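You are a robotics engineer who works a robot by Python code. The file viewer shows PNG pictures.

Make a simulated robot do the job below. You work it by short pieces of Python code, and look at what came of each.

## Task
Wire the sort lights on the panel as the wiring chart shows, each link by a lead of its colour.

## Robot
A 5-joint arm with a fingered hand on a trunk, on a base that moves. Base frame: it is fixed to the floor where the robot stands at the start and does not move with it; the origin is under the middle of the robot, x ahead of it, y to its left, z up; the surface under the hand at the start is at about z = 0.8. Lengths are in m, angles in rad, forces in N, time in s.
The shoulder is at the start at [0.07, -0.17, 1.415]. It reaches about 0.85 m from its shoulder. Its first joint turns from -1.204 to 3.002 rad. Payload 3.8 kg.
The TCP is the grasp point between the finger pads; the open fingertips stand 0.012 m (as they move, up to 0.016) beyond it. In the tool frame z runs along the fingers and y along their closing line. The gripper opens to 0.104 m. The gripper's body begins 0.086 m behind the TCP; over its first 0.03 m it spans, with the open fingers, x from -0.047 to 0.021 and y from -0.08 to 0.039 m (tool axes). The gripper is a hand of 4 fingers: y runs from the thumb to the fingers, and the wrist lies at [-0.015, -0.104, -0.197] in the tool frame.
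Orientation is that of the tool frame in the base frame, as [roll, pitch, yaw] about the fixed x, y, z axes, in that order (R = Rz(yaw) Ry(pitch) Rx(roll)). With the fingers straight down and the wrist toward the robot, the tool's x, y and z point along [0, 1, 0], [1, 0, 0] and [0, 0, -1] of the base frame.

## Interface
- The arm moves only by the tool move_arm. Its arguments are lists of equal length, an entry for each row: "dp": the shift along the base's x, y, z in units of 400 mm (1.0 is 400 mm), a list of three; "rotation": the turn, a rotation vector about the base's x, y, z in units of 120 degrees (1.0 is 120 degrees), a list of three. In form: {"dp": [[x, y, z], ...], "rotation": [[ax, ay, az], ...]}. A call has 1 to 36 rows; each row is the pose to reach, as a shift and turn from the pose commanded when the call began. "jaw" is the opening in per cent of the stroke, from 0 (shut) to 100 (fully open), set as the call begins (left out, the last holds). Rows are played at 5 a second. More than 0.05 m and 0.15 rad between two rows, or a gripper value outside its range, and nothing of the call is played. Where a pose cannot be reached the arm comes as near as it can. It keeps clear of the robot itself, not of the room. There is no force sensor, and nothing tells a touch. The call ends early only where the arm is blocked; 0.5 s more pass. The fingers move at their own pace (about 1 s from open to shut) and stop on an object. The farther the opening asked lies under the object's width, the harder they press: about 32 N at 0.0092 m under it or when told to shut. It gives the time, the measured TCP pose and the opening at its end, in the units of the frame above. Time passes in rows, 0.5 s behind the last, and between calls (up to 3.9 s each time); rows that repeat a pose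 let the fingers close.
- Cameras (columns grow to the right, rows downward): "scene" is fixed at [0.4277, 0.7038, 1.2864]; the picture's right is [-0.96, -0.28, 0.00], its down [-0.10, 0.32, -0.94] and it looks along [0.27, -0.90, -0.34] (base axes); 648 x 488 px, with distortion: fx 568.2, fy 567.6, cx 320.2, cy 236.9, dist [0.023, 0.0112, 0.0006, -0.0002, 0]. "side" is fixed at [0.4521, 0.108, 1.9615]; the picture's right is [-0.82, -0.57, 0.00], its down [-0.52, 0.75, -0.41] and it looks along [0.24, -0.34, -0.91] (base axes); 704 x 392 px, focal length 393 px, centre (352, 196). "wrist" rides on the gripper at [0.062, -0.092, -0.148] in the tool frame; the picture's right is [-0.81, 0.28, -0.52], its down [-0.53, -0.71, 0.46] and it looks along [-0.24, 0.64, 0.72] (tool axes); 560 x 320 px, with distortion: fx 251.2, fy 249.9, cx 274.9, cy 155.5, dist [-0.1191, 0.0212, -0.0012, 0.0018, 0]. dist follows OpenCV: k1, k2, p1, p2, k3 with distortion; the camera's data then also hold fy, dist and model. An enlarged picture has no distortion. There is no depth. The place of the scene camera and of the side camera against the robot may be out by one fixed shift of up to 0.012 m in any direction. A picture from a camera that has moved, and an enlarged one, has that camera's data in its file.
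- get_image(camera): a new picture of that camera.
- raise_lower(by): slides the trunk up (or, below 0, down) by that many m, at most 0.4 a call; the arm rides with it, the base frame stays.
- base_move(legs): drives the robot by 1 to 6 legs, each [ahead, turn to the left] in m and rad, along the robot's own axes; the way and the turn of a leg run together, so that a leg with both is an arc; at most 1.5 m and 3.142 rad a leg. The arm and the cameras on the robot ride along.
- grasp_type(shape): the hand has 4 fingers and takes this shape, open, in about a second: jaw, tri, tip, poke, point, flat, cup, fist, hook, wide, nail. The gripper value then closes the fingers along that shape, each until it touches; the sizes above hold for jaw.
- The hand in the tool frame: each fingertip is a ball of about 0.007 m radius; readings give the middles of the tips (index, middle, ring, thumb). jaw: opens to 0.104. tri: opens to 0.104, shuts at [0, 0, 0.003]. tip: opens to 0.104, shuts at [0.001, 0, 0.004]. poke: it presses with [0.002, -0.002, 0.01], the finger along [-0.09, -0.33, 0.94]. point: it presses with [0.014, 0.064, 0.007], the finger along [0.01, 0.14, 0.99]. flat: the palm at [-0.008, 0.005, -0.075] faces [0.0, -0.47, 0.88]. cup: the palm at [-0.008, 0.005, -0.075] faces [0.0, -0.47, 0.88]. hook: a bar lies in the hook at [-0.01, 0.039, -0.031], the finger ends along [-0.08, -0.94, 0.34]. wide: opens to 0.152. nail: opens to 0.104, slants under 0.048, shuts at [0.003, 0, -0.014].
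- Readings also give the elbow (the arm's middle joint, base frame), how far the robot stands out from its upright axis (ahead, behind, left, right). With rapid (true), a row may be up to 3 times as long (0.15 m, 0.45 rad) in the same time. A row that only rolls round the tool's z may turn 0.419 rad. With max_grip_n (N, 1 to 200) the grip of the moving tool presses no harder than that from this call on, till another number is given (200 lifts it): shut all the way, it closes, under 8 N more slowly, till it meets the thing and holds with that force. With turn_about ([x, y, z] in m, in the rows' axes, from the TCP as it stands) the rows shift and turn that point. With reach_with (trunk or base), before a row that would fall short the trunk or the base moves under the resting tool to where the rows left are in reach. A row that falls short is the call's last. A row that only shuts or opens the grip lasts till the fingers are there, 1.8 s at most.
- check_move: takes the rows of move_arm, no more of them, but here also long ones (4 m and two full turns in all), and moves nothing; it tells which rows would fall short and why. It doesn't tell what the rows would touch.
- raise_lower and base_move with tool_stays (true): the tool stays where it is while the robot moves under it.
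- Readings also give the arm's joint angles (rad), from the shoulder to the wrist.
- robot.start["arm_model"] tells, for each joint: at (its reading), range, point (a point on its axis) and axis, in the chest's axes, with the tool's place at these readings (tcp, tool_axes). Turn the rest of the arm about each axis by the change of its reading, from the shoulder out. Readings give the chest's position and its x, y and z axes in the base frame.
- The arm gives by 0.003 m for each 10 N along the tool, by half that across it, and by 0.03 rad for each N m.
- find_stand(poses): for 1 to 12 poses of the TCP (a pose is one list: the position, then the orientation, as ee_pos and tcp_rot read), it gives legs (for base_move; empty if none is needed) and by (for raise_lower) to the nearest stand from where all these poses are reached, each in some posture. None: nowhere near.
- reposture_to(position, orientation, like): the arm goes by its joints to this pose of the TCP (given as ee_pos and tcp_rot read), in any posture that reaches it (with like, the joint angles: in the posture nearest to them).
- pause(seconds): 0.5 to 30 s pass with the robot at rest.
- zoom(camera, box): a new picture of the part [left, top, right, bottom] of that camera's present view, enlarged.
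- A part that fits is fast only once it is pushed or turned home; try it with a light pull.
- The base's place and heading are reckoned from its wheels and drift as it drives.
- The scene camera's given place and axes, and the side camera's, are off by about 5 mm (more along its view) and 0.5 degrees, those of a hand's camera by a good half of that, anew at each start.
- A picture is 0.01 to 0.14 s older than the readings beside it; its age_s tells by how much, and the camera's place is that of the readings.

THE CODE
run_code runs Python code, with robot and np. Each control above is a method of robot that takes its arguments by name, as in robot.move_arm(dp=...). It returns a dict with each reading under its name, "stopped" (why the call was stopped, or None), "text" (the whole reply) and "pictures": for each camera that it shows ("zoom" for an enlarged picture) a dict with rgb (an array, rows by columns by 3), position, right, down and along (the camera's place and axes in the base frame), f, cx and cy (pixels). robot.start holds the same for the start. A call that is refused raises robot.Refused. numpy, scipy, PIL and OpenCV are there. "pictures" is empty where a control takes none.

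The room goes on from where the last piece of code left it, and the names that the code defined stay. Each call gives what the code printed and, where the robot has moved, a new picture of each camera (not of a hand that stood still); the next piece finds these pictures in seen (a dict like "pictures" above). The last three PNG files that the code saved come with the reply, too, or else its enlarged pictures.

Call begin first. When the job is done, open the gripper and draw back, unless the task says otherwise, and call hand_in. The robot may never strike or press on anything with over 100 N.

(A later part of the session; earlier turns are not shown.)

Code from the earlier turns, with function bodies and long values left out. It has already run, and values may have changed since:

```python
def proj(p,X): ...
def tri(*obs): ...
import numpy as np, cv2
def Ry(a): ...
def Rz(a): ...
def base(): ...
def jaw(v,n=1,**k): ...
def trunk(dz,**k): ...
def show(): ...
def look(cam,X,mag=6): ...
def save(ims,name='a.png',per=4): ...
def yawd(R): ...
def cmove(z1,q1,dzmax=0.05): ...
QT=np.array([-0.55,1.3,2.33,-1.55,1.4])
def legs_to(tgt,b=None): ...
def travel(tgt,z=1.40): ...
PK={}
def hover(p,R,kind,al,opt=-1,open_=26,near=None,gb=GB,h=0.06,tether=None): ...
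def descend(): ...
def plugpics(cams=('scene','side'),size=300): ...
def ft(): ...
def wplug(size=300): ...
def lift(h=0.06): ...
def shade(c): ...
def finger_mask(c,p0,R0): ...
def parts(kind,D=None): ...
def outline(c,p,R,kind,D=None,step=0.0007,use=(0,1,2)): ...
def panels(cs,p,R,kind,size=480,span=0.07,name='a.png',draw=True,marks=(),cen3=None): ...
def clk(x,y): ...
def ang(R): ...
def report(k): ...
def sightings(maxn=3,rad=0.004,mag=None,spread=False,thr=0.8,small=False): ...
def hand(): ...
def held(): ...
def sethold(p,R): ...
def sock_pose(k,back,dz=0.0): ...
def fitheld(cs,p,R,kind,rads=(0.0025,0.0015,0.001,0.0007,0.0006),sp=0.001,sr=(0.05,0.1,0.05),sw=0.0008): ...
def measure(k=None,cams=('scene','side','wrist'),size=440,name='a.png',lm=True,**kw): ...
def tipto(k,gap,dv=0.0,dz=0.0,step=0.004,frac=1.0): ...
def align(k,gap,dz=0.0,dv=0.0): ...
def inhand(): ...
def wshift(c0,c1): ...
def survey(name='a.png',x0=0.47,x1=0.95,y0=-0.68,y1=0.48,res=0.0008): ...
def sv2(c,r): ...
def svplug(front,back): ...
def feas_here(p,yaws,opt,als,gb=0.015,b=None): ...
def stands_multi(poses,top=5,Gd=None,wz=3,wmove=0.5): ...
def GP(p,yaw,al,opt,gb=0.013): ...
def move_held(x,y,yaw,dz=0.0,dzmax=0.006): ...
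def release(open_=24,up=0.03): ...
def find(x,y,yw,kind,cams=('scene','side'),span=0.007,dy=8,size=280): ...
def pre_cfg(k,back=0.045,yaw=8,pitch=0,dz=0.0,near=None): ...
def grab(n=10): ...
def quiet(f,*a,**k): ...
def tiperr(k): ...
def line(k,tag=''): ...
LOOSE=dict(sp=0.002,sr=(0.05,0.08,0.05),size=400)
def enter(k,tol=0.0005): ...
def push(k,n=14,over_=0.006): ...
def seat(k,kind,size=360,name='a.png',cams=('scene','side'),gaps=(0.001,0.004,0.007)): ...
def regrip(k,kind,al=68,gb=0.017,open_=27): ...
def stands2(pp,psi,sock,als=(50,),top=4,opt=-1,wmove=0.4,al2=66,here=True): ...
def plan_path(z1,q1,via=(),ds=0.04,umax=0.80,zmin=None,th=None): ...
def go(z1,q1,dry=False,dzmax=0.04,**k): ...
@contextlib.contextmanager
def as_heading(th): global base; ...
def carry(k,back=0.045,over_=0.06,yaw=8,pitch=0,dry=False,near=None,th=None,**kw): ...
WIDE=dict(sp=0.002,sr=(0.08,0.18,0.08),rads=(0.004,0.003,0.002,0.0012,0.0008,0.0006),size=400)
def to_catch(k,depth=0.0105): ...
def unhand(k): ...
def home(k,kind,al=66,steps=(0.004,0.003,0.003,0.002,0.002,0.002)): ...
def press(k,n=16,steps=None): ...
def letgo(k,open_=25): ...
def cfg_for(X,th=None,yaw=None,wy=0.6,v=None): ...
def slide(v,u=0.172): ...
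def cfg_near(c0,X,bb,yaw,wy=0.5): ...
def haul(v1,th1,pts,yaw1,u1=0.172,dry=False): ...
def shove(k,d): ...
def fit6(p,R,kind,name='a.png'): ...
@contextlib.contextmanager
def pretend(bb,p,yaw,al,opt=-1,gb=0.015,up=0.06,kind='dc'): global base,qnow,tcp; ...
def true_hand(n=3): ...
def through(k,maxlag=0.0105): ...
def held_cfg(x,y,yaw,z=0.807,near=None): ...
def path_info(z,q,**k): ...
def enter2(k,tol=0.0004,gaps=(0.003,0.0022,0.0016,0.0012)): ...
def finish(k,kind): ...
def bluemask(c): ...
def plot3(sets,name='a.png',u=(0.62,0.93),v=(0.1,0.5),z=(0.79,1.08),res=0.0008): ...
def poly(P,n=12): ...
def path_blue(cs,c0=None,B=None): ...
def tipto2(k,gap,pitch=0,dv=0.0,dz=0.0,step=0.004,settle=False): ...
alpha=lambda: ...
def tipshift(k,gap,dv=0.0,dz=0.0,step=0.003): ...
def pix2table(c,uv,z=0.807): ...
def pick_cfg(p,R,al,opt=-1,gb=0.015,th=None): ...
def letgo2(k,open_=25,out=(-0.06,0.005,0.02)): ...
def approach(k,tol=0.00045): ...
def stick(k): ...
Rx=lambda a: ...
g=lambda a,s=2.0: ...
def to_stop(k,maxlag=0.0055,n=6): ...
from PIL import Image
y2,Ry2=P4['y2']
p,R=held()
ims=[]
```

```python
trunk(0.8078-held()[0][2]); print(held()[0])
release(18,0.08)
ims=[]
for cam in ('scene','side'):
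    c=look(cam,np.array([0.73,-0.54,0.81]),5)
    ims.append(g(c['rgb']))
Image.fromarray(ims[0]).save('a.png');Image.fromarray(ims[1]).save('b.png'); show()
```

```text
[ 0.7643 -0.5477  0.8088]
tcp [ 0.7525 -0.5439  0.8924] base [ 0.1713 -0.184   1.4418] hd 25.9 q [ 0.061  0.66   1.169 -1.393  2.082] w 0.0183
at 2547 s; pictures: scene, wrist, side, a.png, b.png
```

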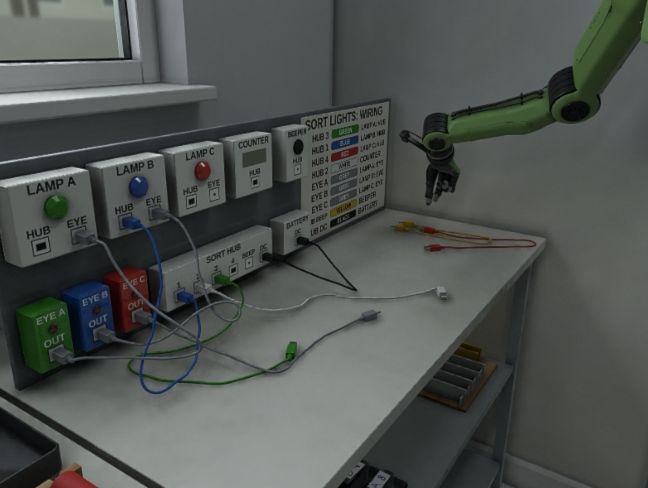

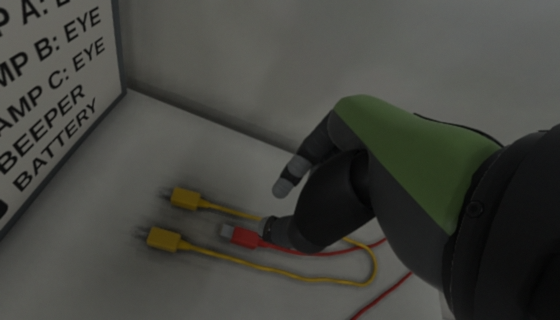

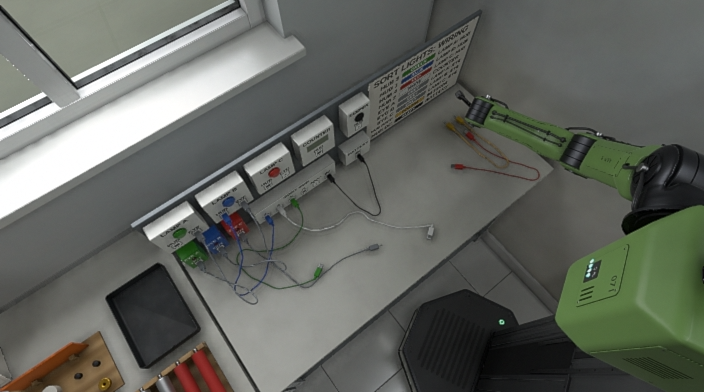

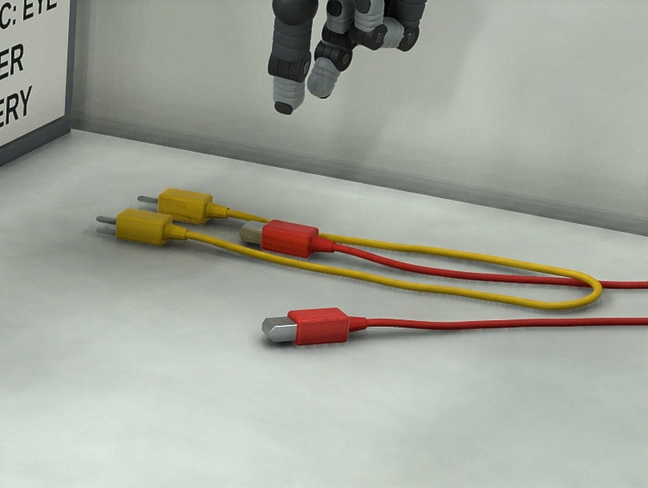

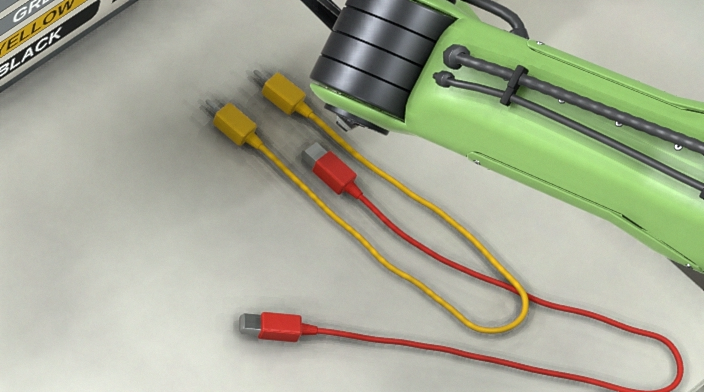

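```python
import io,contextlib,time
t=time.time()
for xy in [(0.72,-0.28),(0.78,-0.30),(0.78,-0.42),(0.70,-0.36)]:
    for yw in (-90,-60,-30,0,20,45):
        s=io.StringIO()
        with contextlib.redirect_stdout(s):
            try: r=stands_multi([[GP(np.array([xy[0],xy[1],0.807]),yw,50,-1,0.015)]],top=1)
            except Exception as e: print('ERR',e)
        print(xy,yw,s.getvalue().strip()[:150])
    print(time.time()-t)
```

```text
(0.72, -0.28) -90 0.25 stand 0.14 0.06 25 [['1.09a m0.26 e2.07']]
(0.72, -0.28) -60 0.18 stand 0.10 -0.03 25 [['1.12a m0.39 e2.13']]
(0.72, -0.28) -30 0.05 stand 0.14 -0.15 25 [['1.22a m0.45 e2.06']]
(0.72, -0.28) 0 0.00 stand 0.17 -0.18 26 (here) [['1.14a m0.27 e2.24']]
(0.72, -0.28) 20 0.05 stand 0.18 -0.18 30 [['1.21a m0.38 e1.92']]
0.44 stand 0.17 -0.18 26 (here) [['1.16a m0.45 e2.01']]
(0.72, -0.28) 45 0.04 stand 0.18 -0.21 25 [['1.10b m0.47 e1.88']]
0.13 stand 0.17 -0.18 26 (here) [['1.12b m0.41 e1.77']]
4.411970376968384
(0.78, -0.3) -90 0.25 stand 0.18 0.03 30 [['1.13a m0.36 e1.96']]
(0.78, -0.3) -60 0.15 stand 0.14 -0.12 35 [['1.11a m0.37 e2.15']]
(0.78, -0.3) -30 0.00 stand 0.17 -0.18 26 (here) [['1.26a m0.64 e1.88']]
(0.78, -0.3) 0 0.05 stand 0.18 -0.18 30 [['1.19a m0.53 e1.97']]
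(0.78, -0.3) 20 0.05 stand 0.14 -0.21 25 [['1.03b m0.63 e1.88']]
(0.78, -0.3) 45 0.00 stand 0.17 -0.18 26 (here) [['1.05b m0.55 e1.59']]
8.769991159439087
(0.78, -0.42) -90 0.13 stand 0.18 -0.09 30 [['1.13a m0.36 e1.96']]
(0.78, -0.42) -60 0.04 stand 0.18 -0.15 25 [['1.13a m0.35 e2.16']]
(0.78, -0.42) -30 0.00 stand 0.17 -0.18 26 (here) [['1.33a m0.82 e1.54']]
(0.78, -0.42) 0 0.00 stand 0.17 -0.18 26 (here) [['1.22a m0.50 e1.64']]
(0.78, -0.42) 20 0.05 stand 0.18 -0.18 30 [['1.23a m0.40 e1.37']]
(0.78, -0.42) 45 0.04 stand 0.14 -0.18 25 [['1.01b m0.54 e1.13']]
0.18 stand 0.17 -0.18 26 (here) [['1.09b m0.41 e1.22']]
12.709631443023682
(0.7, -0.36) -90 0.19 stand 0.18 -0.03 30 [['1.15a m0.28 e2.18']]
(0.7, -0.36) -60 0.13 stand 0.10 -0.09 25 [['1.13a m0.35 e2.16']]
(0.7, -0.36) -30 0.06 stand 0.14 -0.21 25 [['1.17a m0.25 e2.26']]
(0.7, -0.36) 0 0.00 stand 0.17 -0.18 26 (here) [['1.26a m0.43 e1.88']]
(0.7, -0.36) 20 0.00 stand 0.17 -0.18 26 (here) [['1.23a m0.34 e1.75']]
(0.7, -0.36) 45 0.08 stand 0.14 -0.18 20 [['1.09b m0.45 e1.59']]
16.62450098991394
at 2547 s; pictures: none, as the robot has not moved
```

```python
p,R,ims=find(y2[0],y2[1],5,'jack',cams=('scene','side','wrist'))
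print(p,yawd(R)); y2,Ry2=p,R
feas_here(np.array([0.79,-0.29,0.807]),[0,10,20,30],1,[12],0.013)
feas_here(y2,[5],1,[8,12,16],0.013)
save(ims+hover(y2,Ry2,'jack',12,opt=1,open_=24,gb=0.013),'a.png',3); show()
```

```text
plug [ 0.834  -0.5614  0.807 ] 8.7 [0.51, 0.29, 0.3]
[ 0.834  -0.5614  0.807 ] 8.739046287913602
    0            
   10            
   20            
   30            
    5 1.33a      |1.34a      |1.34a      
pick cfg 1.349 [ 0.2271  0.6895  0.9284 -1.1238  1.7901] [0.029 0.158 0.165 0.139]
plug view poor [-3.025   1.9313  4.394 ]
off [0. 0. 0.] [0.43] (array([-0.5,  1.3, -1.2]), array([-0.23,  0.16,  0.26]))
Traceback (most recent call last):
  File "code254", line 5, in <module>
    save(ims+hover(y2,Ry2,'jack',12,opt=1,open_=24,gb=0.013),'a.png',3); show()
    ~~~~^^^^^^^^^^^^^^^^^^^^^^^^^^^^^^^^^^^^^^^^^^^^^^^^^^^^^^^^^^^^^^^
ValueError: all the input array dimensions except for the concatenation axis must match exactly, but along dimension 1, the array at index 0 has size 840 and the array at index 1 has size 900
at 2552 s; pictures: scene, wrist, side, 4572_zoom.png, 4573_zoom.png, 4574_zoom.png
```

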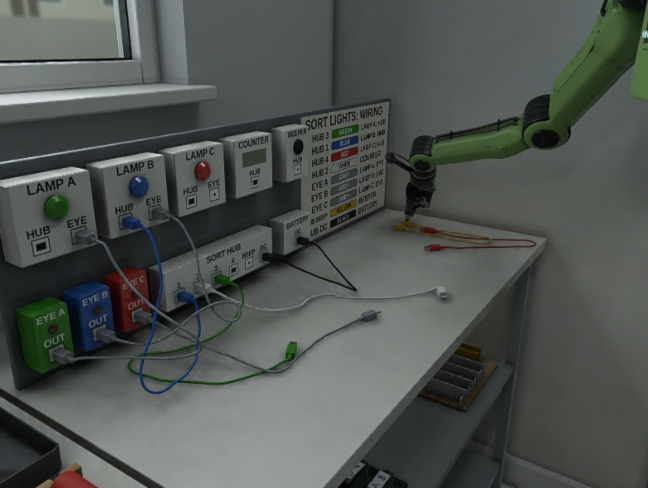

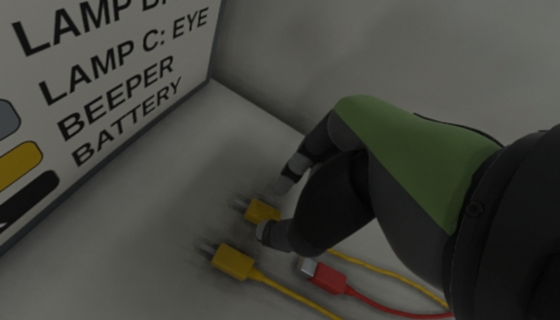

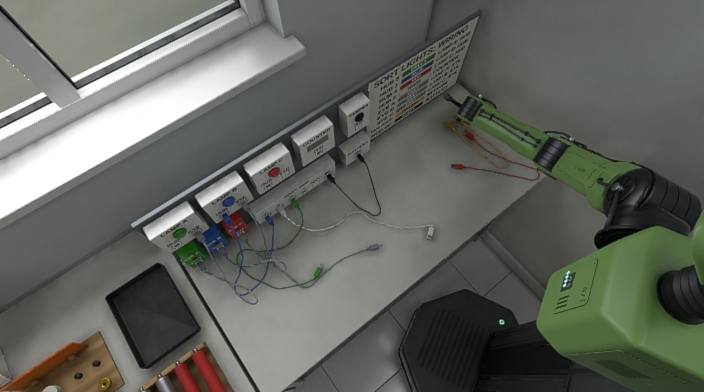

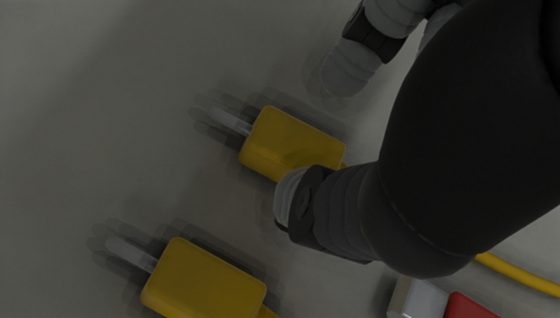

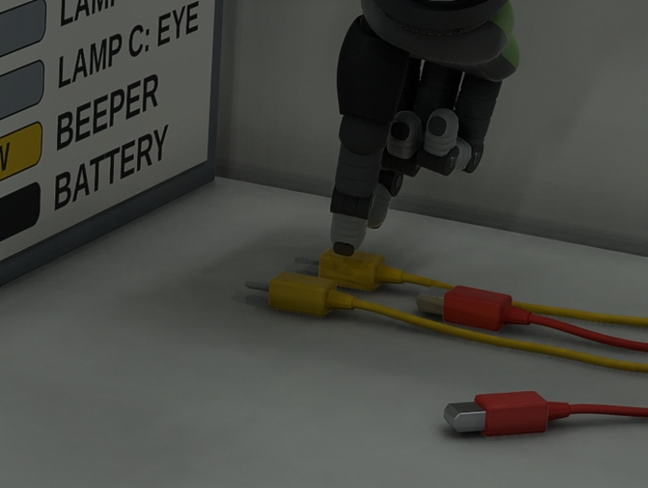

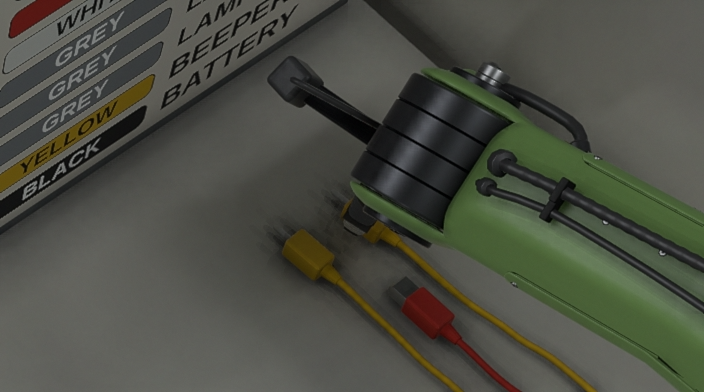

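```python
b0=base()
for th in (26,35,45,55):
    for xy in [(0.79,-0.29),(0.79,-0.35),(0.74,-0.33),(0.80,-0.40)]:
        s=io.StringIO()
        with contextlib.redirect_stdout(s):
            feas_here(np.array([xy[0],xy[1],0.807]),[-20,0,20,40,60],1,[12],0.013,b=np.array([b0[0],b0[1],np.radians(th)]))
        print(th,xy,' ; '.join(' '.join(l.split()) for l in s.getvalue().splitlines()))
```

```text
26 (0.79, -0.29) -20 ; 0 ; 20 ; 40 ; 60 1.29a
26 (0.79, -0.35) -20 ; 0 ; 20 ; 40 1.24a ; 60 1.40a
26 (0.74, -0.33) -20 ; 0 ; 20 ; 40 1.20a ; 60 1.33a
26 (0.8, -0.4) -20 ; 0 ; 20 1.21a ; 40 1.32a ; 60
35 (0.79, -0.29) -20 ; 0 ; 20 ; 40 1.25a ; 60 1.36a
35 (0.79, -0.35) -20 ; 0 ; 20 1.27a ; 40 1.33a ; 60 1.43a
35 (0.74, -0.33) -20 ; 0 ; 20 1.24a ; 40 1.29a ; 60 1.36a
35 (0.8, -0.4) -20 1.29a ; 0 1.31a ; 20 1.34a ; 40 1.39a ; 60
45 (0.79, -0.29) -20 1.34a ; 0 1.31a ; 20 1.33a ; 40 1.35a ; 60 1.40a
45 (0.79, -0.35) -20 1.42a ; 0 1.39a ; 20 1.39a ; 40 1.40a ; 60 1.44a
45 (0.74, -0.33) -20 1.42a ; 0 1.37a ; 20 1.36a ; 40 1.36a ; 60 1.36a
45 (0.8, -0.4) -20 1.44a ; 0 1.44a ; 20 1.43a ; 40 1.44a ; 60
55 (0.79, -0.29) -20 ; 0 1.45a ; 20 1.43a ; 40 1.42a ; 60 1.41a
55 (0.79, -0.35) -20 ; 0 ; 20 ; 40 1.44a ; 60 1.41a
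55 (0.74, -0.33) -20 ; 0 ; 20 1.44a ; 40 1.40a ; 60
55 (0.8, -0.4) -20 ; 0 ; 20 ; 40 ; 60 1.35a,1.44a
at 2552 s; pictures: none, as the robot has not moved
```

```python
descend(); grab(9); show(); lift(0.13); show()
with as_heading(45):
    z,q=held_cfg(0.79,-0.29,10,0.93)
print(z,q)
go(z,q,via=[(0.79,-0.53,1.03),(0.78,-0.40,1.05)],th=45,dry=True)
```

```text
down (array([ 0.3,  0.7, -0.3]), array([-0.28,  0.16, -0.33]))
w 8.6 index [ 1.5 10.3  3.9] thumb [  0.3 -13.8   3.8]
tcp [ 0.8207 -0.5622  0.8119] base [ 0.1706 -0.1818  1.3465] hd 25.9 q [ 0.232  0.691  0.929 -1.133  1.787] w 0.0086
tcp [ 0.8189 -0.5646  0.9409] base [ 0.17   -0.1811  1.474 ] hd 25.9 q [ 0.225  0.695  0.937 -1.138  1.791] w 0.01
1.4364337851312137 [-0.0554  0.6402  1.5761 -1.7503  2.2165]
clear 0.072
[[ 0.81  0.8   0.79  0.79  0.78  0.78  0.78  0.78  0.78  0.78]
 [-0.55 -0.54 -0.51 -0.47 -0.44 -0.4  -0.37 -0.35 -0.32 -0.29]
 [ 0.98  1.01  1.03  1.04  1.04  1.05  1.02  0.99  0.96  0.93]]
lean [9, 10, 12, 12, 13, 13, 11, 9, 10, 11]
at 2559 s; pictures: scene, wrist, side
```

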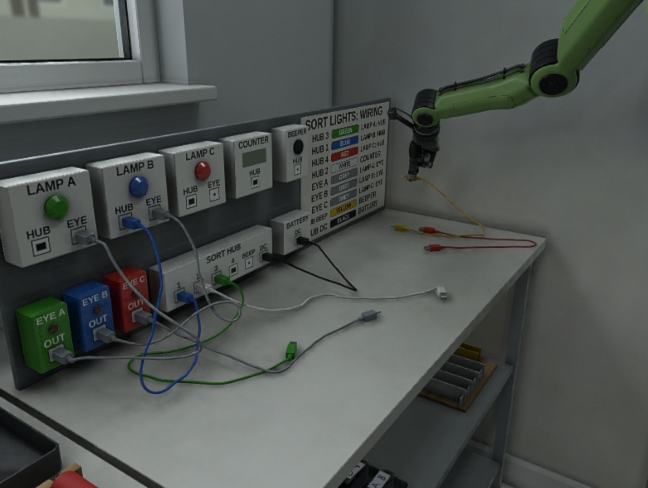

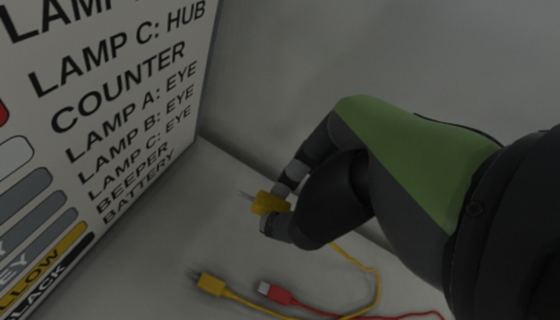

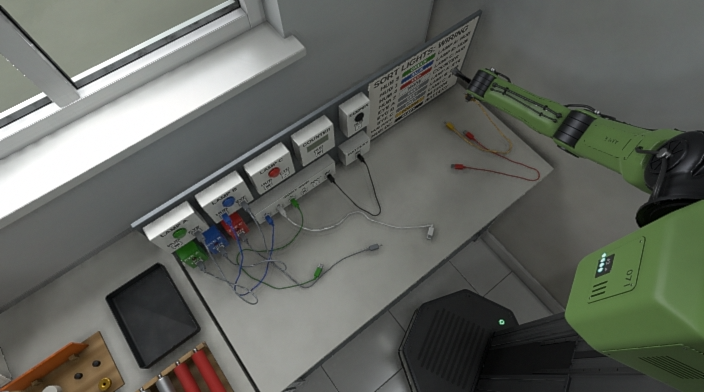

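```python
def close3(p=None,r=110,size=480,name='a.png'):
    if p is None: p=held()[0]
    ims=[]
    for cam in ('scene','side'):
        c=look(cam,p,6); h,w=c['rgb'].shape[:2]
        uv=proj(c,p); x,y=int(uv[0]),int(uv[1])
        ims.append(np.array(Image.fromarray(g(c['rgb'][max(0,y-r):y+r,max(0,x-r):x+r])).resize((size,size),Image.LANCZOS)))
    ims.append(wplug(size))
    save(ims,name,3)
close3()
```

```text
at 2560 s; pictures: a.png
```

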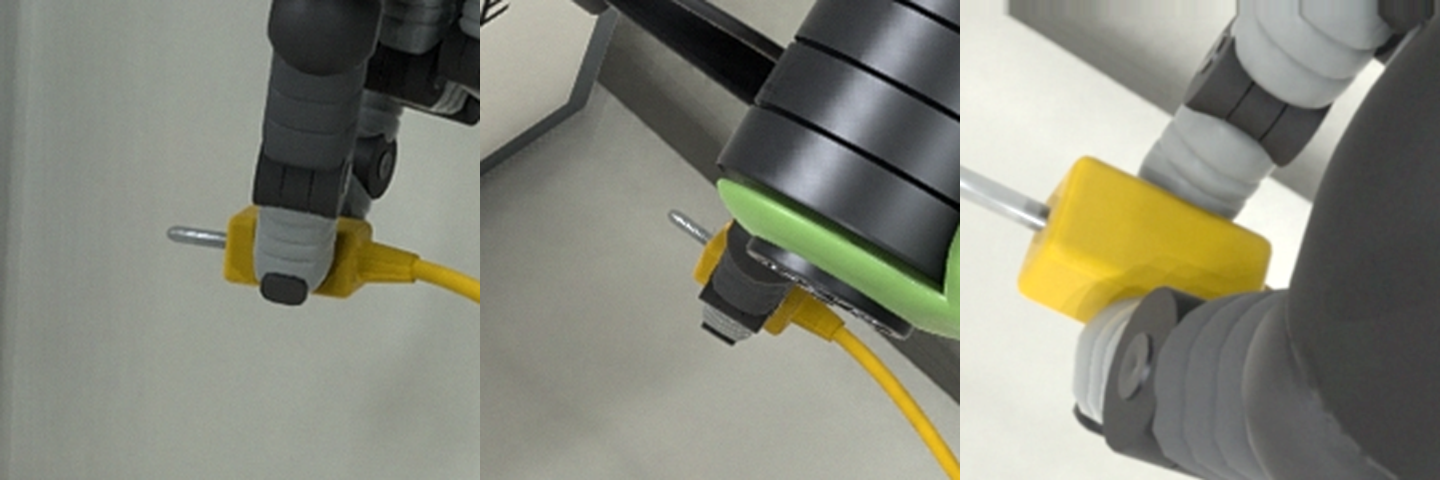

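```python
go(z,q,via=[(0.79,-0.53,1.03),(0.78,-0.40,1.05)],th=45)
show(); print(held()[0],yawd(held()[1]))
c=look('scene',np.array([0.74,-0.42,0.86]),3); Image.fromarray(g(c['rgb'])).save('a.png')
c=look('side',np.array([0.72,-0.42,0.82]),3); Image.fromarray(g(c['rgb'])).save('b.png')
```

```text
tcp [ 0.7778 -0.291   0.9346] base [ 0.1714 -0.1825  1.4378] hd 45.1 q [-0.054  0.639  1.571 -1.742  2.217] w 0.0068
[ 0.7918 -0.2891  0.9296] 10.206599836031113
at 2581 s; pictures: scene, wrist, side, a.png, b.png
```

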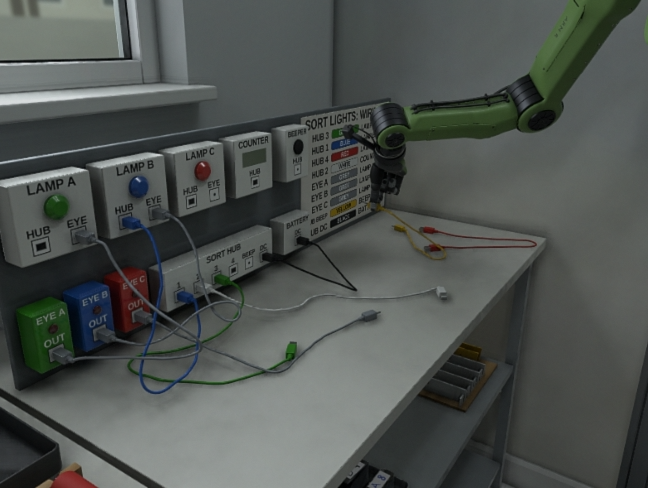

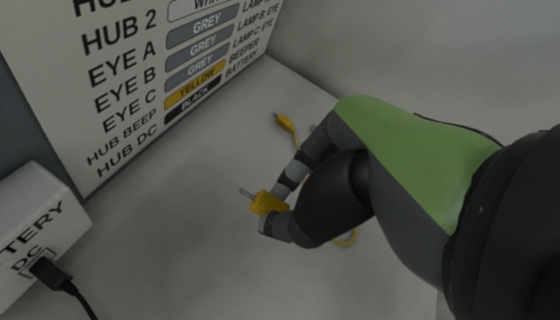

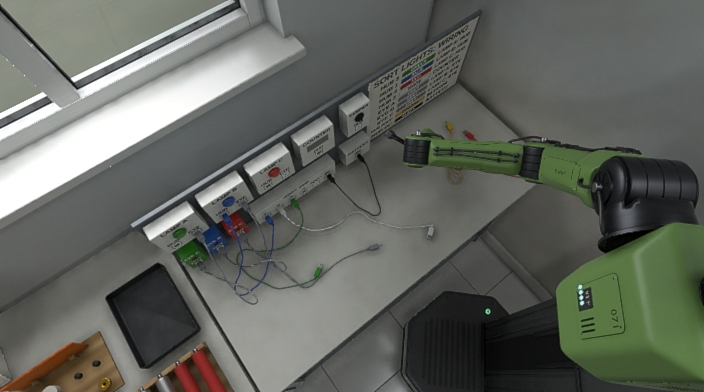

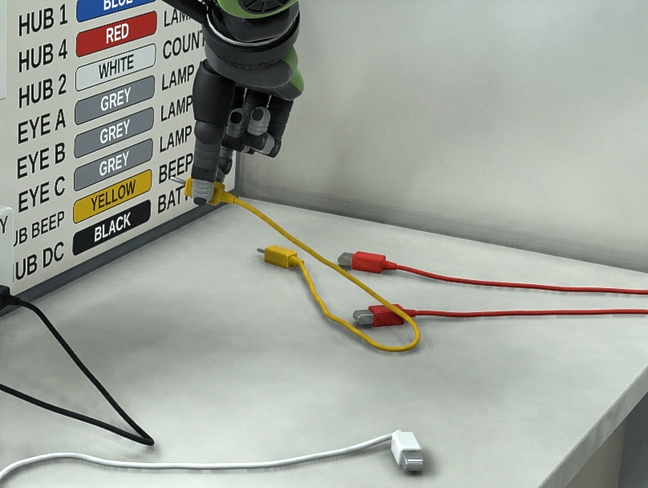

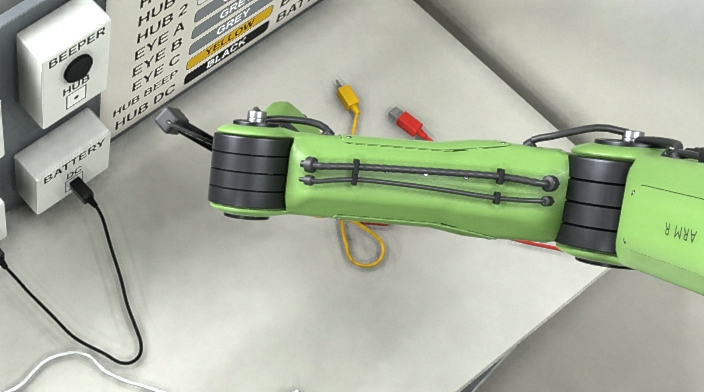

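```python
trunk(0.812-held()[0][2]); show(); print(held()[0],yawd(held()[1]))
close3()
```

```text
tcp [ 0.7774 -0.2913  0.8175] base [ 0.1708 -0.1812  1.3214] hd 45.1 q [-0.056  0.639  1.569 -1.738  2.217] w 0.0068
[ 0.7914 -0.2895  0.8125] 10.206599836031113
at 2583 s; pictures: scene, wrist, side, a.png
```

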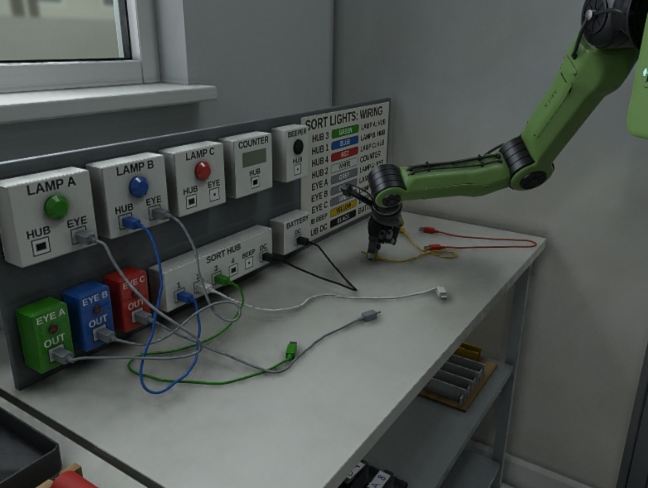

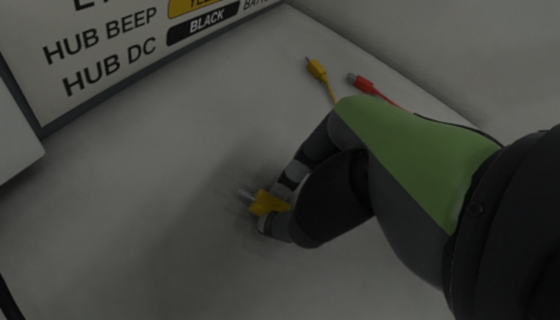

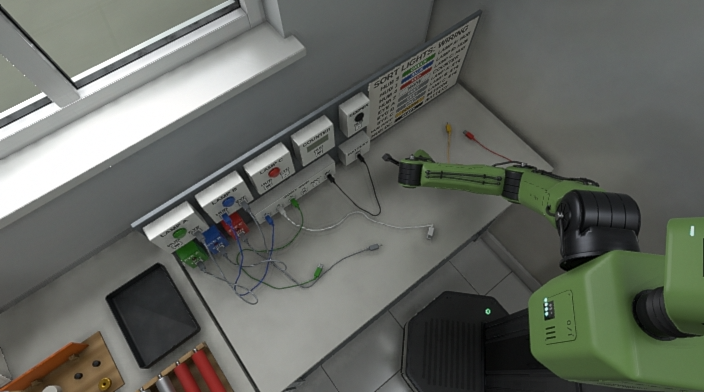

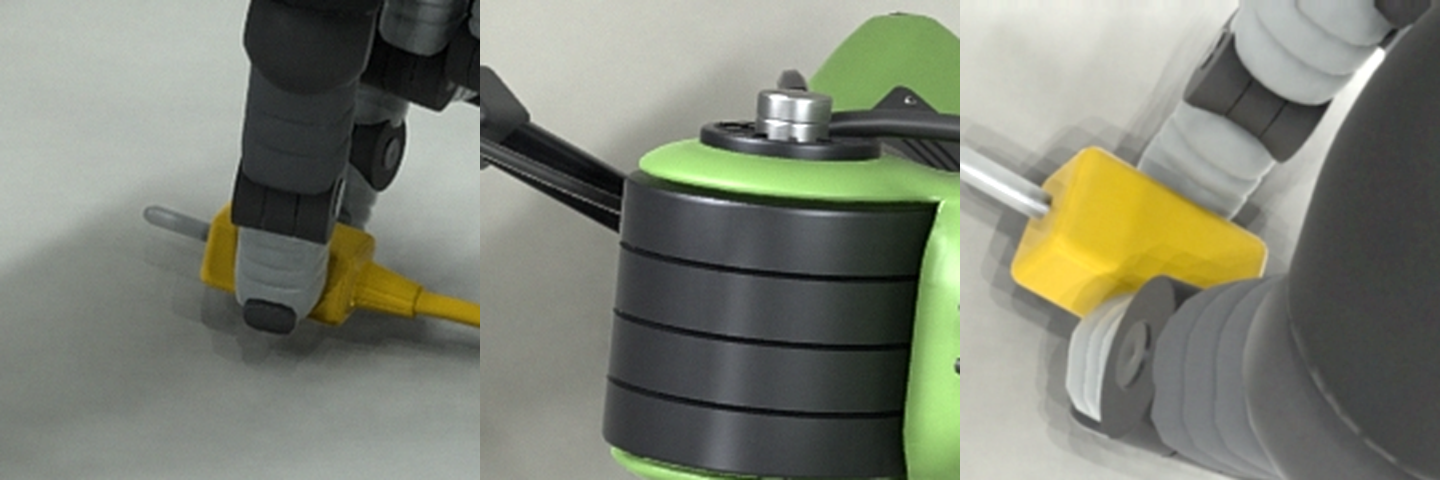

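```python
trunk(0.8082-held()[0][2]); print(held()[0])
release(24,0.14); show()
c=look('scene',np.array([0.74,-0.38,0.82]),4); Image.fromarray(g(c['rgb'])).save('a.png')
```

```text
[ 0.7924 -0.2887  0.808 ]
tcp [ 0.7783 -0.2912  0.9517] base [ 0.1705 -0.1812  1.4548] hd 45.1 q [-0.054  0.639  1.567 -1.738  2.217] w 0.0246
at 2587 s; pictures: scene, wrist, side, a.png
```

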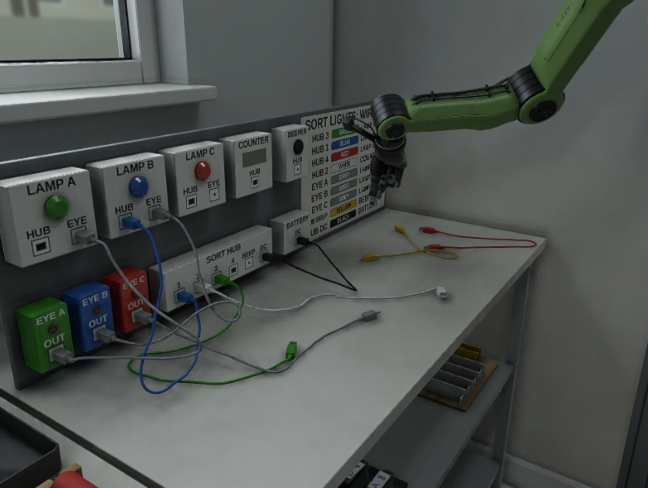

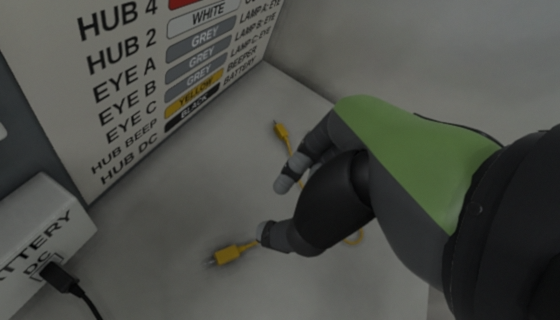

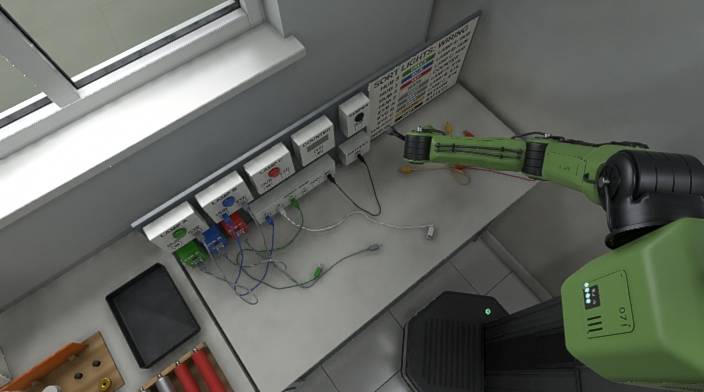

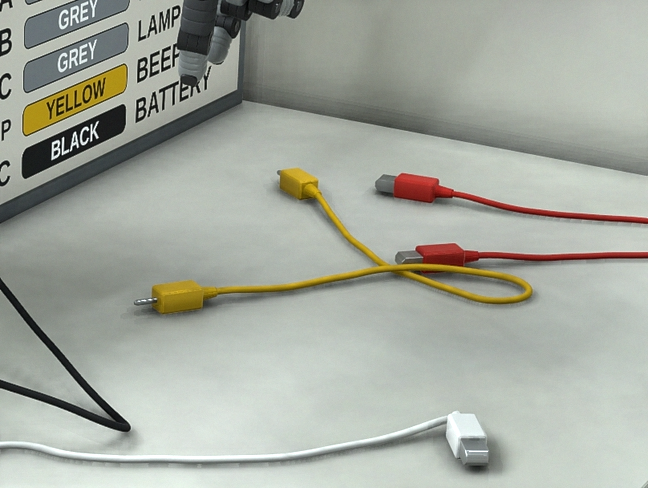

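```python
c=look('scene',np.array([0.74,-0.38,0.82]),4)
a=pix2table(c,(155,299)); b_=pix2table(c,(203,293)); print(a,b_)
yw=np.degrees(np.arctan2(a[1]-b_[1],a[0]-b_[0])); print(yw)
p,R,ims=find(a[0],a[1],yw,'jack',cams=('scene','side','wrist'),span=0.008,dy=12)
save(ims,'a.png',3); y2,Ry2=p,R
stands2(p,np.radians(yawd(R)),'HBEEP',als=(50,),top=5)
```

```text
[ 0.7941 -0.2726  0.807 ] [ 0.7761 -0.2968  0.807 ]
53.45785083402676
plug [ 0.7931 -0.272   0.807 ] 55.9 [0.75, 0.53, 0.57]
1.24 al 50 at 0.175 -0.33 pick 65 z 1.27 q [-0.84  1.23  1.19  0.93 -0.28] | plug 65 z 1.10 q [-0.84  2.27  1.69 -0.48  1.43] drift 0.8 | z2 1.03
1.26 al 50 at 0.175 -0.27 pick 60 z 1.25 q [-0.87  1.27  1.16  1.03 -0.3 ] | plug 60 z 1.09 q [-0.75  2.21  1.79 -0.47  1.3 ] drift 0.8 | z2 1.00
1.27 al 50 at 0.175 -0.30 pick 65 z 1.27 q [-0.86  1.2   1.12  1.02 -0.31] | plug 65 z 1.11 q [-0.78  2.13  1.75 -0.51  1.29] drift 0.8 | z2 1.02
1.28 al 50 at 0.175 -0.36 pick 70 z 1.28 q [-0.82  1.16  1.14  0.93 -0.29] | plug 70 z 1.12 q [-0.89  2.2   1.63 -0.5   1.43] drift 0.8 | z2 1.05
1.30 al 50 at 0.175 -0.24 pick 55 z 1.23 q [-0.87  1.35  1.19  1.06 -0.29] | plug 55 z 1.06 q [-0.7   2.28  1.82 -0.43  1.32] drift 0.9 | z2 0.98
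1.72 al 50 at 0.171 -0.18 (here) pick 50 z 1.21 q [-0.87  1.41  1.11  1.19 -0.29] | plug 50 z 1.05 q [-0.62  2.23  1.86 -0.36  1.21] drift 1.1 | z2 0.96
at 2587 s; pictures: a.png
```

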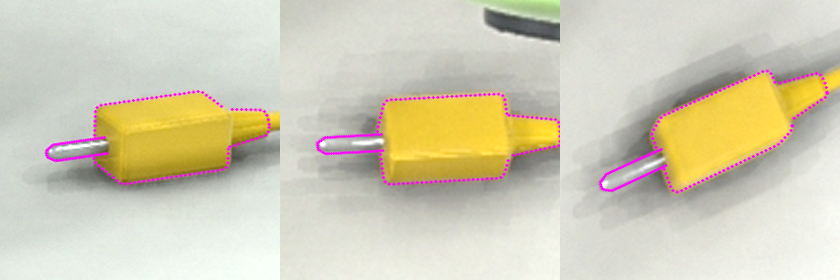

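```python
print(legs_to((0.175,-0.28,np.radians(61))))
go(1.42,QT,dry=True)
```

```text
[[0, np.float64(0.8286496469660385)], [np.float64(-0.09892587508674358), 0], [0, np.float64(-0.5513752681034223)]]
clear 0.077
[[ 0.77  0.77  0.76  0.76  0.76]
 [-0.28 -0.28 -0.27 -0.26 -0.25]
 [ 0.98  1.01  1.04  1.07  1.1 ]]
lean [11, 11, 12, 18, 27]
at 2587 s; pictures: none, as the robot has not moved
```

```python
travel((0.175,-0.28,61),1.43)
save(hover(y2,Ry2,'jack',51),'a.png',3); show()
```

```text
legs [[0.0, 0.826], [-0.098, 0.0], [0.0, -0.548]]
loc (15, 15, 0.05) shift [ 1.6 -2.1 -1.4] [-0.18  0.06 -0.23]
loc (10, 10, 0.04) shift [ 0.2  0.2 -1.3] [-0.2   0.09 -0.01]
tcp [ 0.7573 -0.1841  1.1079] base [ 0.1765 -0.2784  1.4309] hd 61.1 q [-0.545  1.29   2.325 -1.545  1.388] w 0.0248
pick cfg 1.258 [-0.8608  1.2453  1.1507  1.0294 -0.3215] [0.022 0.111 0.123 0.091]
off [-1.7597  0.8674 -0.1402] [0.88] (array([ 0.3, -0.6, -0.5]), array([-0.13,  0.02, -0.  ]))
tcp [ 0.7837 -0.2869  0.8332] base [ 0.1768 -0.2783  1.2807] hd 61.2 q [-0.86   1.244  1.152  1.025 -0.321] w 0.0257
at 2624 s; pictures: scene, wrist, side, a.png
```

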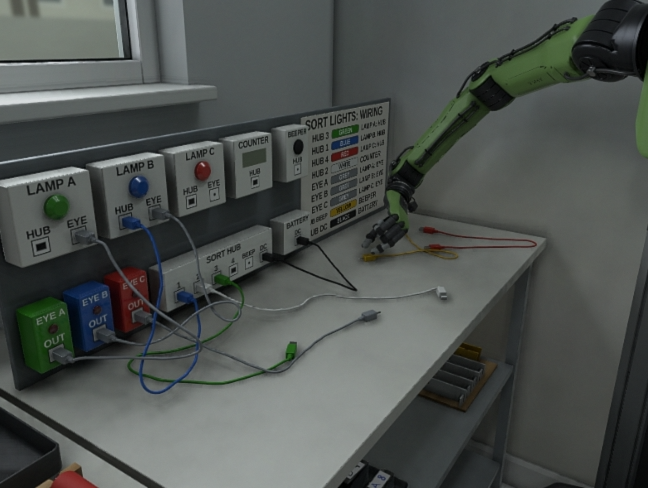

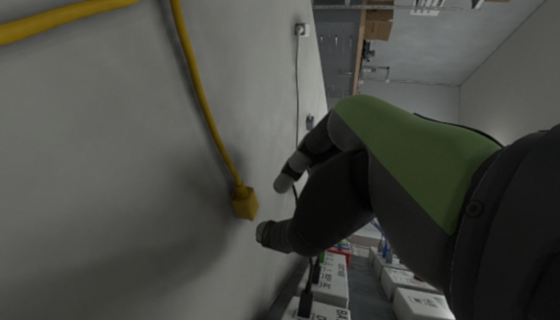

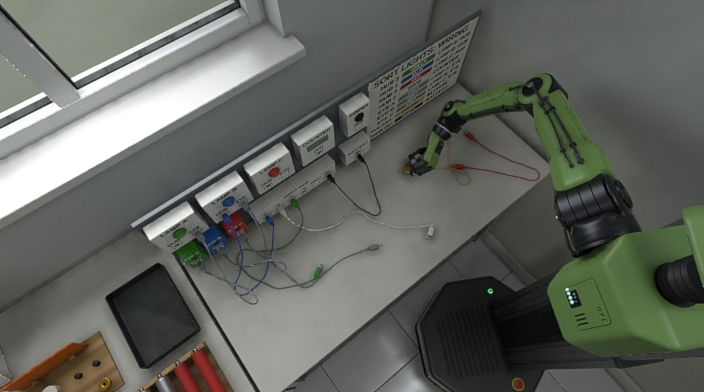

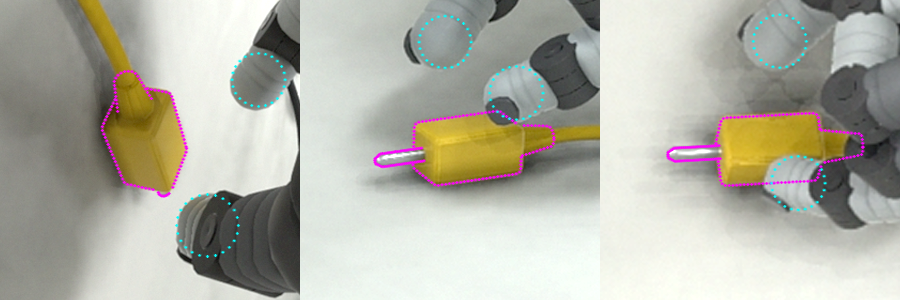

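```python
PK['gp']=PK['gp']-np.array([0,0,0.001])
descend(); grab(10); lift(0.10); show()
close3()
carry('HBEEP',back=0.045,over_=0.06,yaw=6,pitch=3,dry=True,via=[(0.77,-0.25,0.99),(0.79,-0.10,0.99)])
```

```text
down (array([-0.7,  1.3, -1.1]), array([ 0.35, -0.39, -0.09]))
w 6.7 index [ 0.7 12.9  5.3] thumb [  0.2 -11.7   3.5]
tcp [ 0.7857 -0.287   0.9108] base [ 0.1767 -0.2784  1.3564] hd 61.2 q [-0.857  1.243  1.145  1.033 -0.328] w 0.0081
pre 1.056 [-0.6012  2.0724  1.9818 -0.6321  1.0187]
clear 0.047
[[ 0.78  0.77  0.77  0.78  0.78  0.79  0.8   0.81  0.83  0.85]
 [-0.27 -0.26 -0.23 -0.19 -0.15 -0.12 -0.09 -0.06 -0.03 -0.01]
 [ 0.94  0.98  0.99  0.99  0.99  0.99  0.98  0.96  0.94  0.92]]
lean [43, 36, 32, 30, 30, 33, 37, 43, 48, 54]
at 2632 s; pictures: scene, wrist, side, a.png
```

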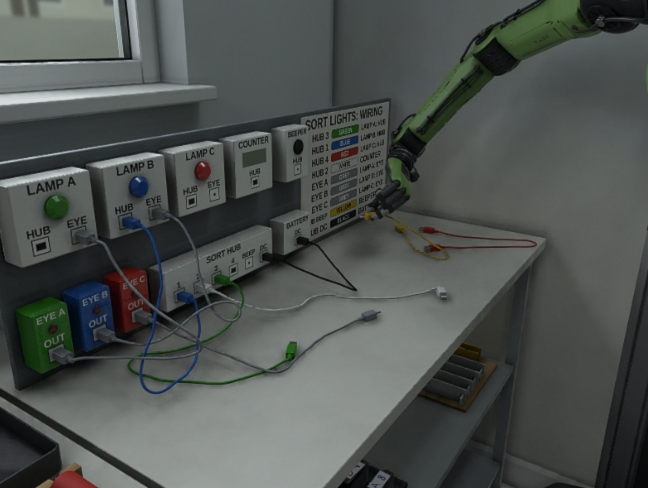

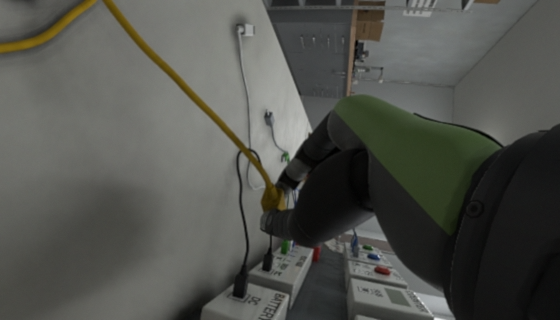

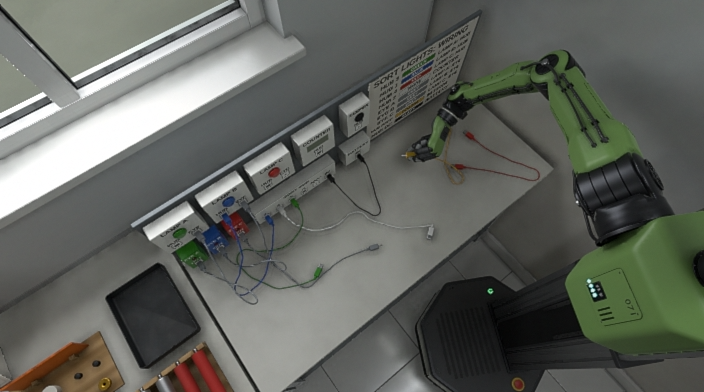

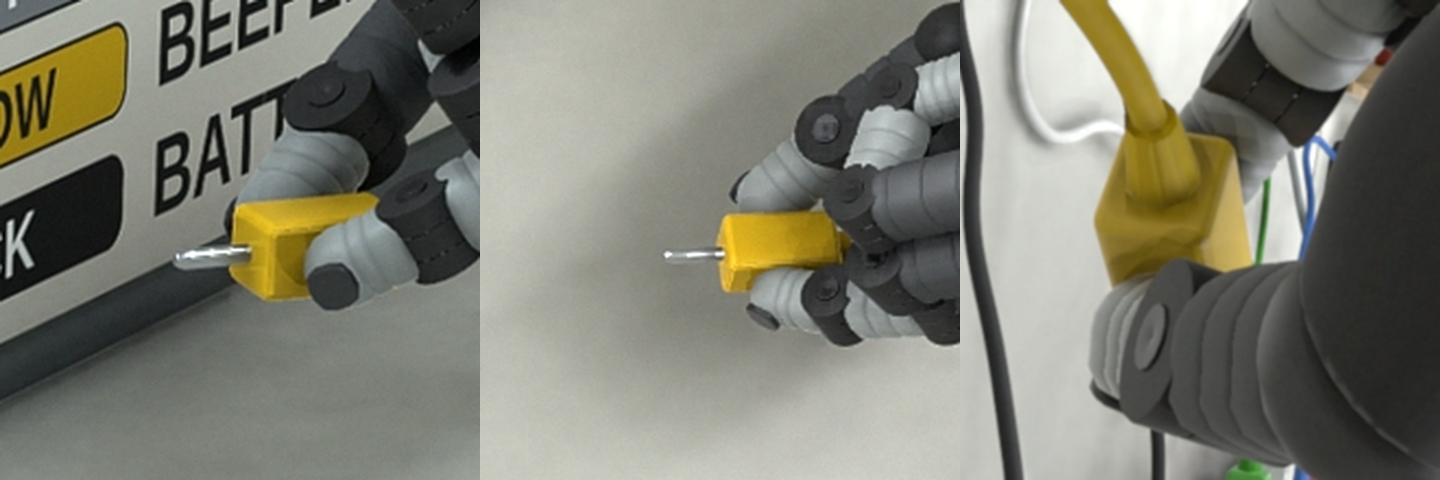

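```python
carry('HBEEP',back=0.045,over_=0.06,yaw=6,pitch=3,via=[(0.77,-0.25,0.99),(0.79,-0.10,0.99)])
show()
measure('HBEEP',**WIDE)
```

```text
pre 1.056 [-0.6012  2.0724  1.9818 -0.6321  1.0187]
tcp [ 0.8469 -0.01    0.8589] base [ 0.1758 -0.2791  1.0576] hd 61.2 q [-0.609  2.079  1.981 -0.637  1.025] w 0.0071
moved in hand [-1.3 -1.6  0. ] [ 7.9  1.1 -0.6] ['52/79(pin 31)', '35/46(pin 31)', '30/48(pin 0)'] wrist off [-0.8  0.4 -0.3]
tip-socket (u,v,z) mm [-33.3  -1.6   0.5] face [-47.2  -2.8  -0.1] yaw 4.9 nose-up 2.6 roll 7.7
at 2665 s; pictures: scene, wrist, side, a.png
```

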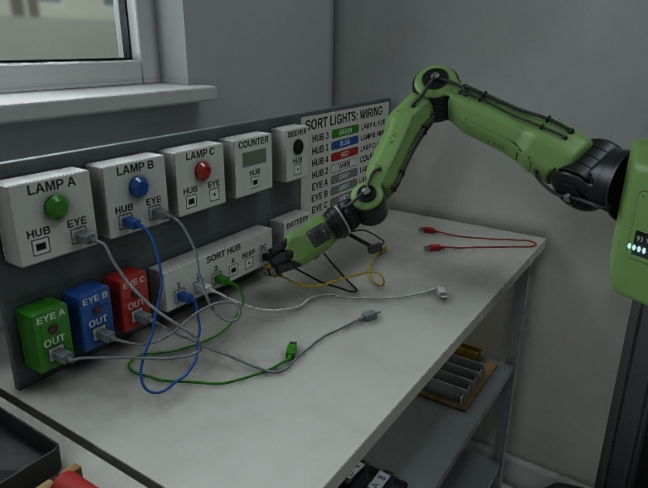

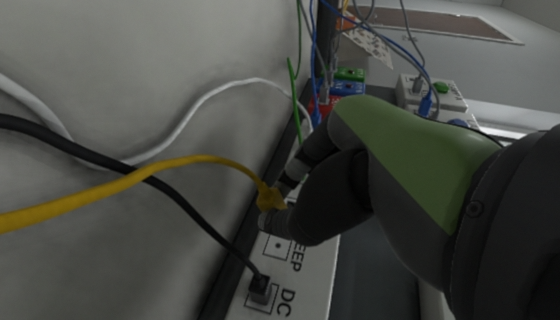

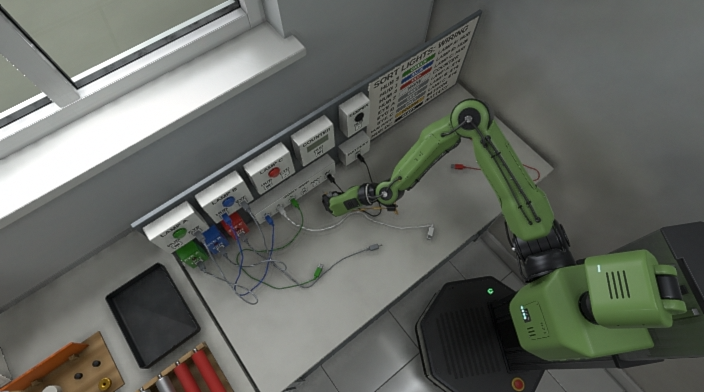

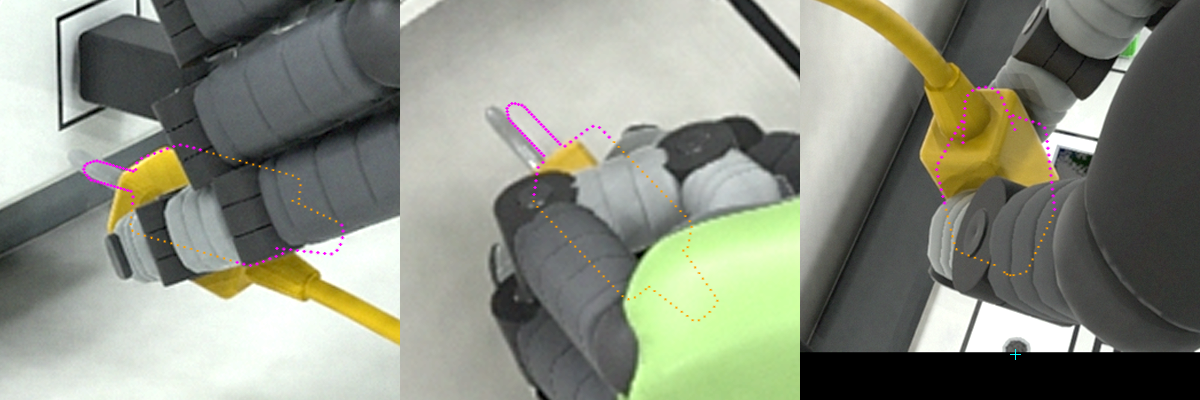

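```python
p0,R0=held()
def pitched(p,R,deg,gb=0.014):
    c=p-gb*R[:,0]; R2=R@Ry(-np.radians(deg)); return c+gb*R2[:,0],R2
from scipy.spatial.transform import Rotation as Rot
R00=Rz(np.radians(6))@Ry(-np.radians(3))
p,R=pitched(p0+np.array([0.001,0.0016,0]),R00,17)
sethold(p,R)
measure('HBEEP',**WIDE)
measure('HBEEP',**LOOSE)
print(alpha())
```

```text
moved in hand [-1.8  0.5 -1.7] [ 1.6  0.2 -3.9] ['44/92(pin 12)', '26/55(pin 21)', '75/97(pin 0)'] wrist off [ 2.  -0.4  0. ]
tip-socket (u,v,z) mm [-33.8  -0.9   7.1] face [-46.9  -1.3   2.3] yaw 1.5 nose-up 19.9 roll 1.7
moved in hand [-0.4 -0.2  0.1] [-0.2  0.   0.1] ['43/95(pin 13)', '28/55(pin 21)', '79/99(pin 0)'] wrist off [ 0.6  0.2 -0.1]
tip-socket (u,v,z) mm [-33.6  -0.9   7. ] face [-46.8  -1.3   2.3] yaw 1.7 nose-up 19.9 roll 1.5
54.4337436249671
at 2665 s; pictures: a.png
```

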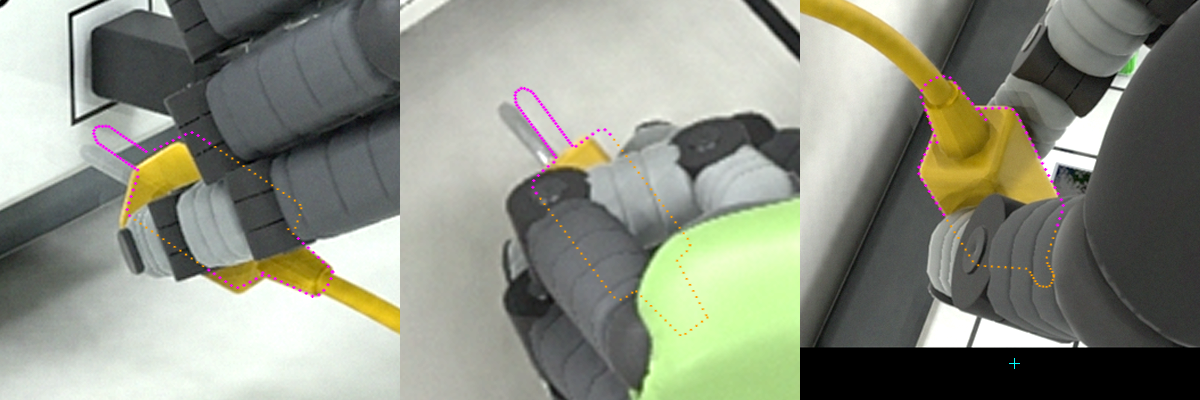

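```python
print(Image.open('a.png').size)
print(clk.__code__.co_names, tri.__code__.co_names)
tip=tri(clk(82,150),clk(503,105)); print(tip)
boot=tri(clk(322,283),clk(938,90)); print(boot)
```

```text
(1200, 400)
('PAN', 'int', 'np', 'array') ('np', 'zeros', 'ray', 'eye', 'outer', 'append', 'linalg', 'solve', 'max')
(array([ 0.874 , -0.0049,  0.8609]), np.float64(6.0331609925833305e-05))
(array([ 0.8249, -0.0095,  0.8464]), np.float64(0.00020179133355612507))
at 2665 s; pictures: none, as the robot has not moved
```

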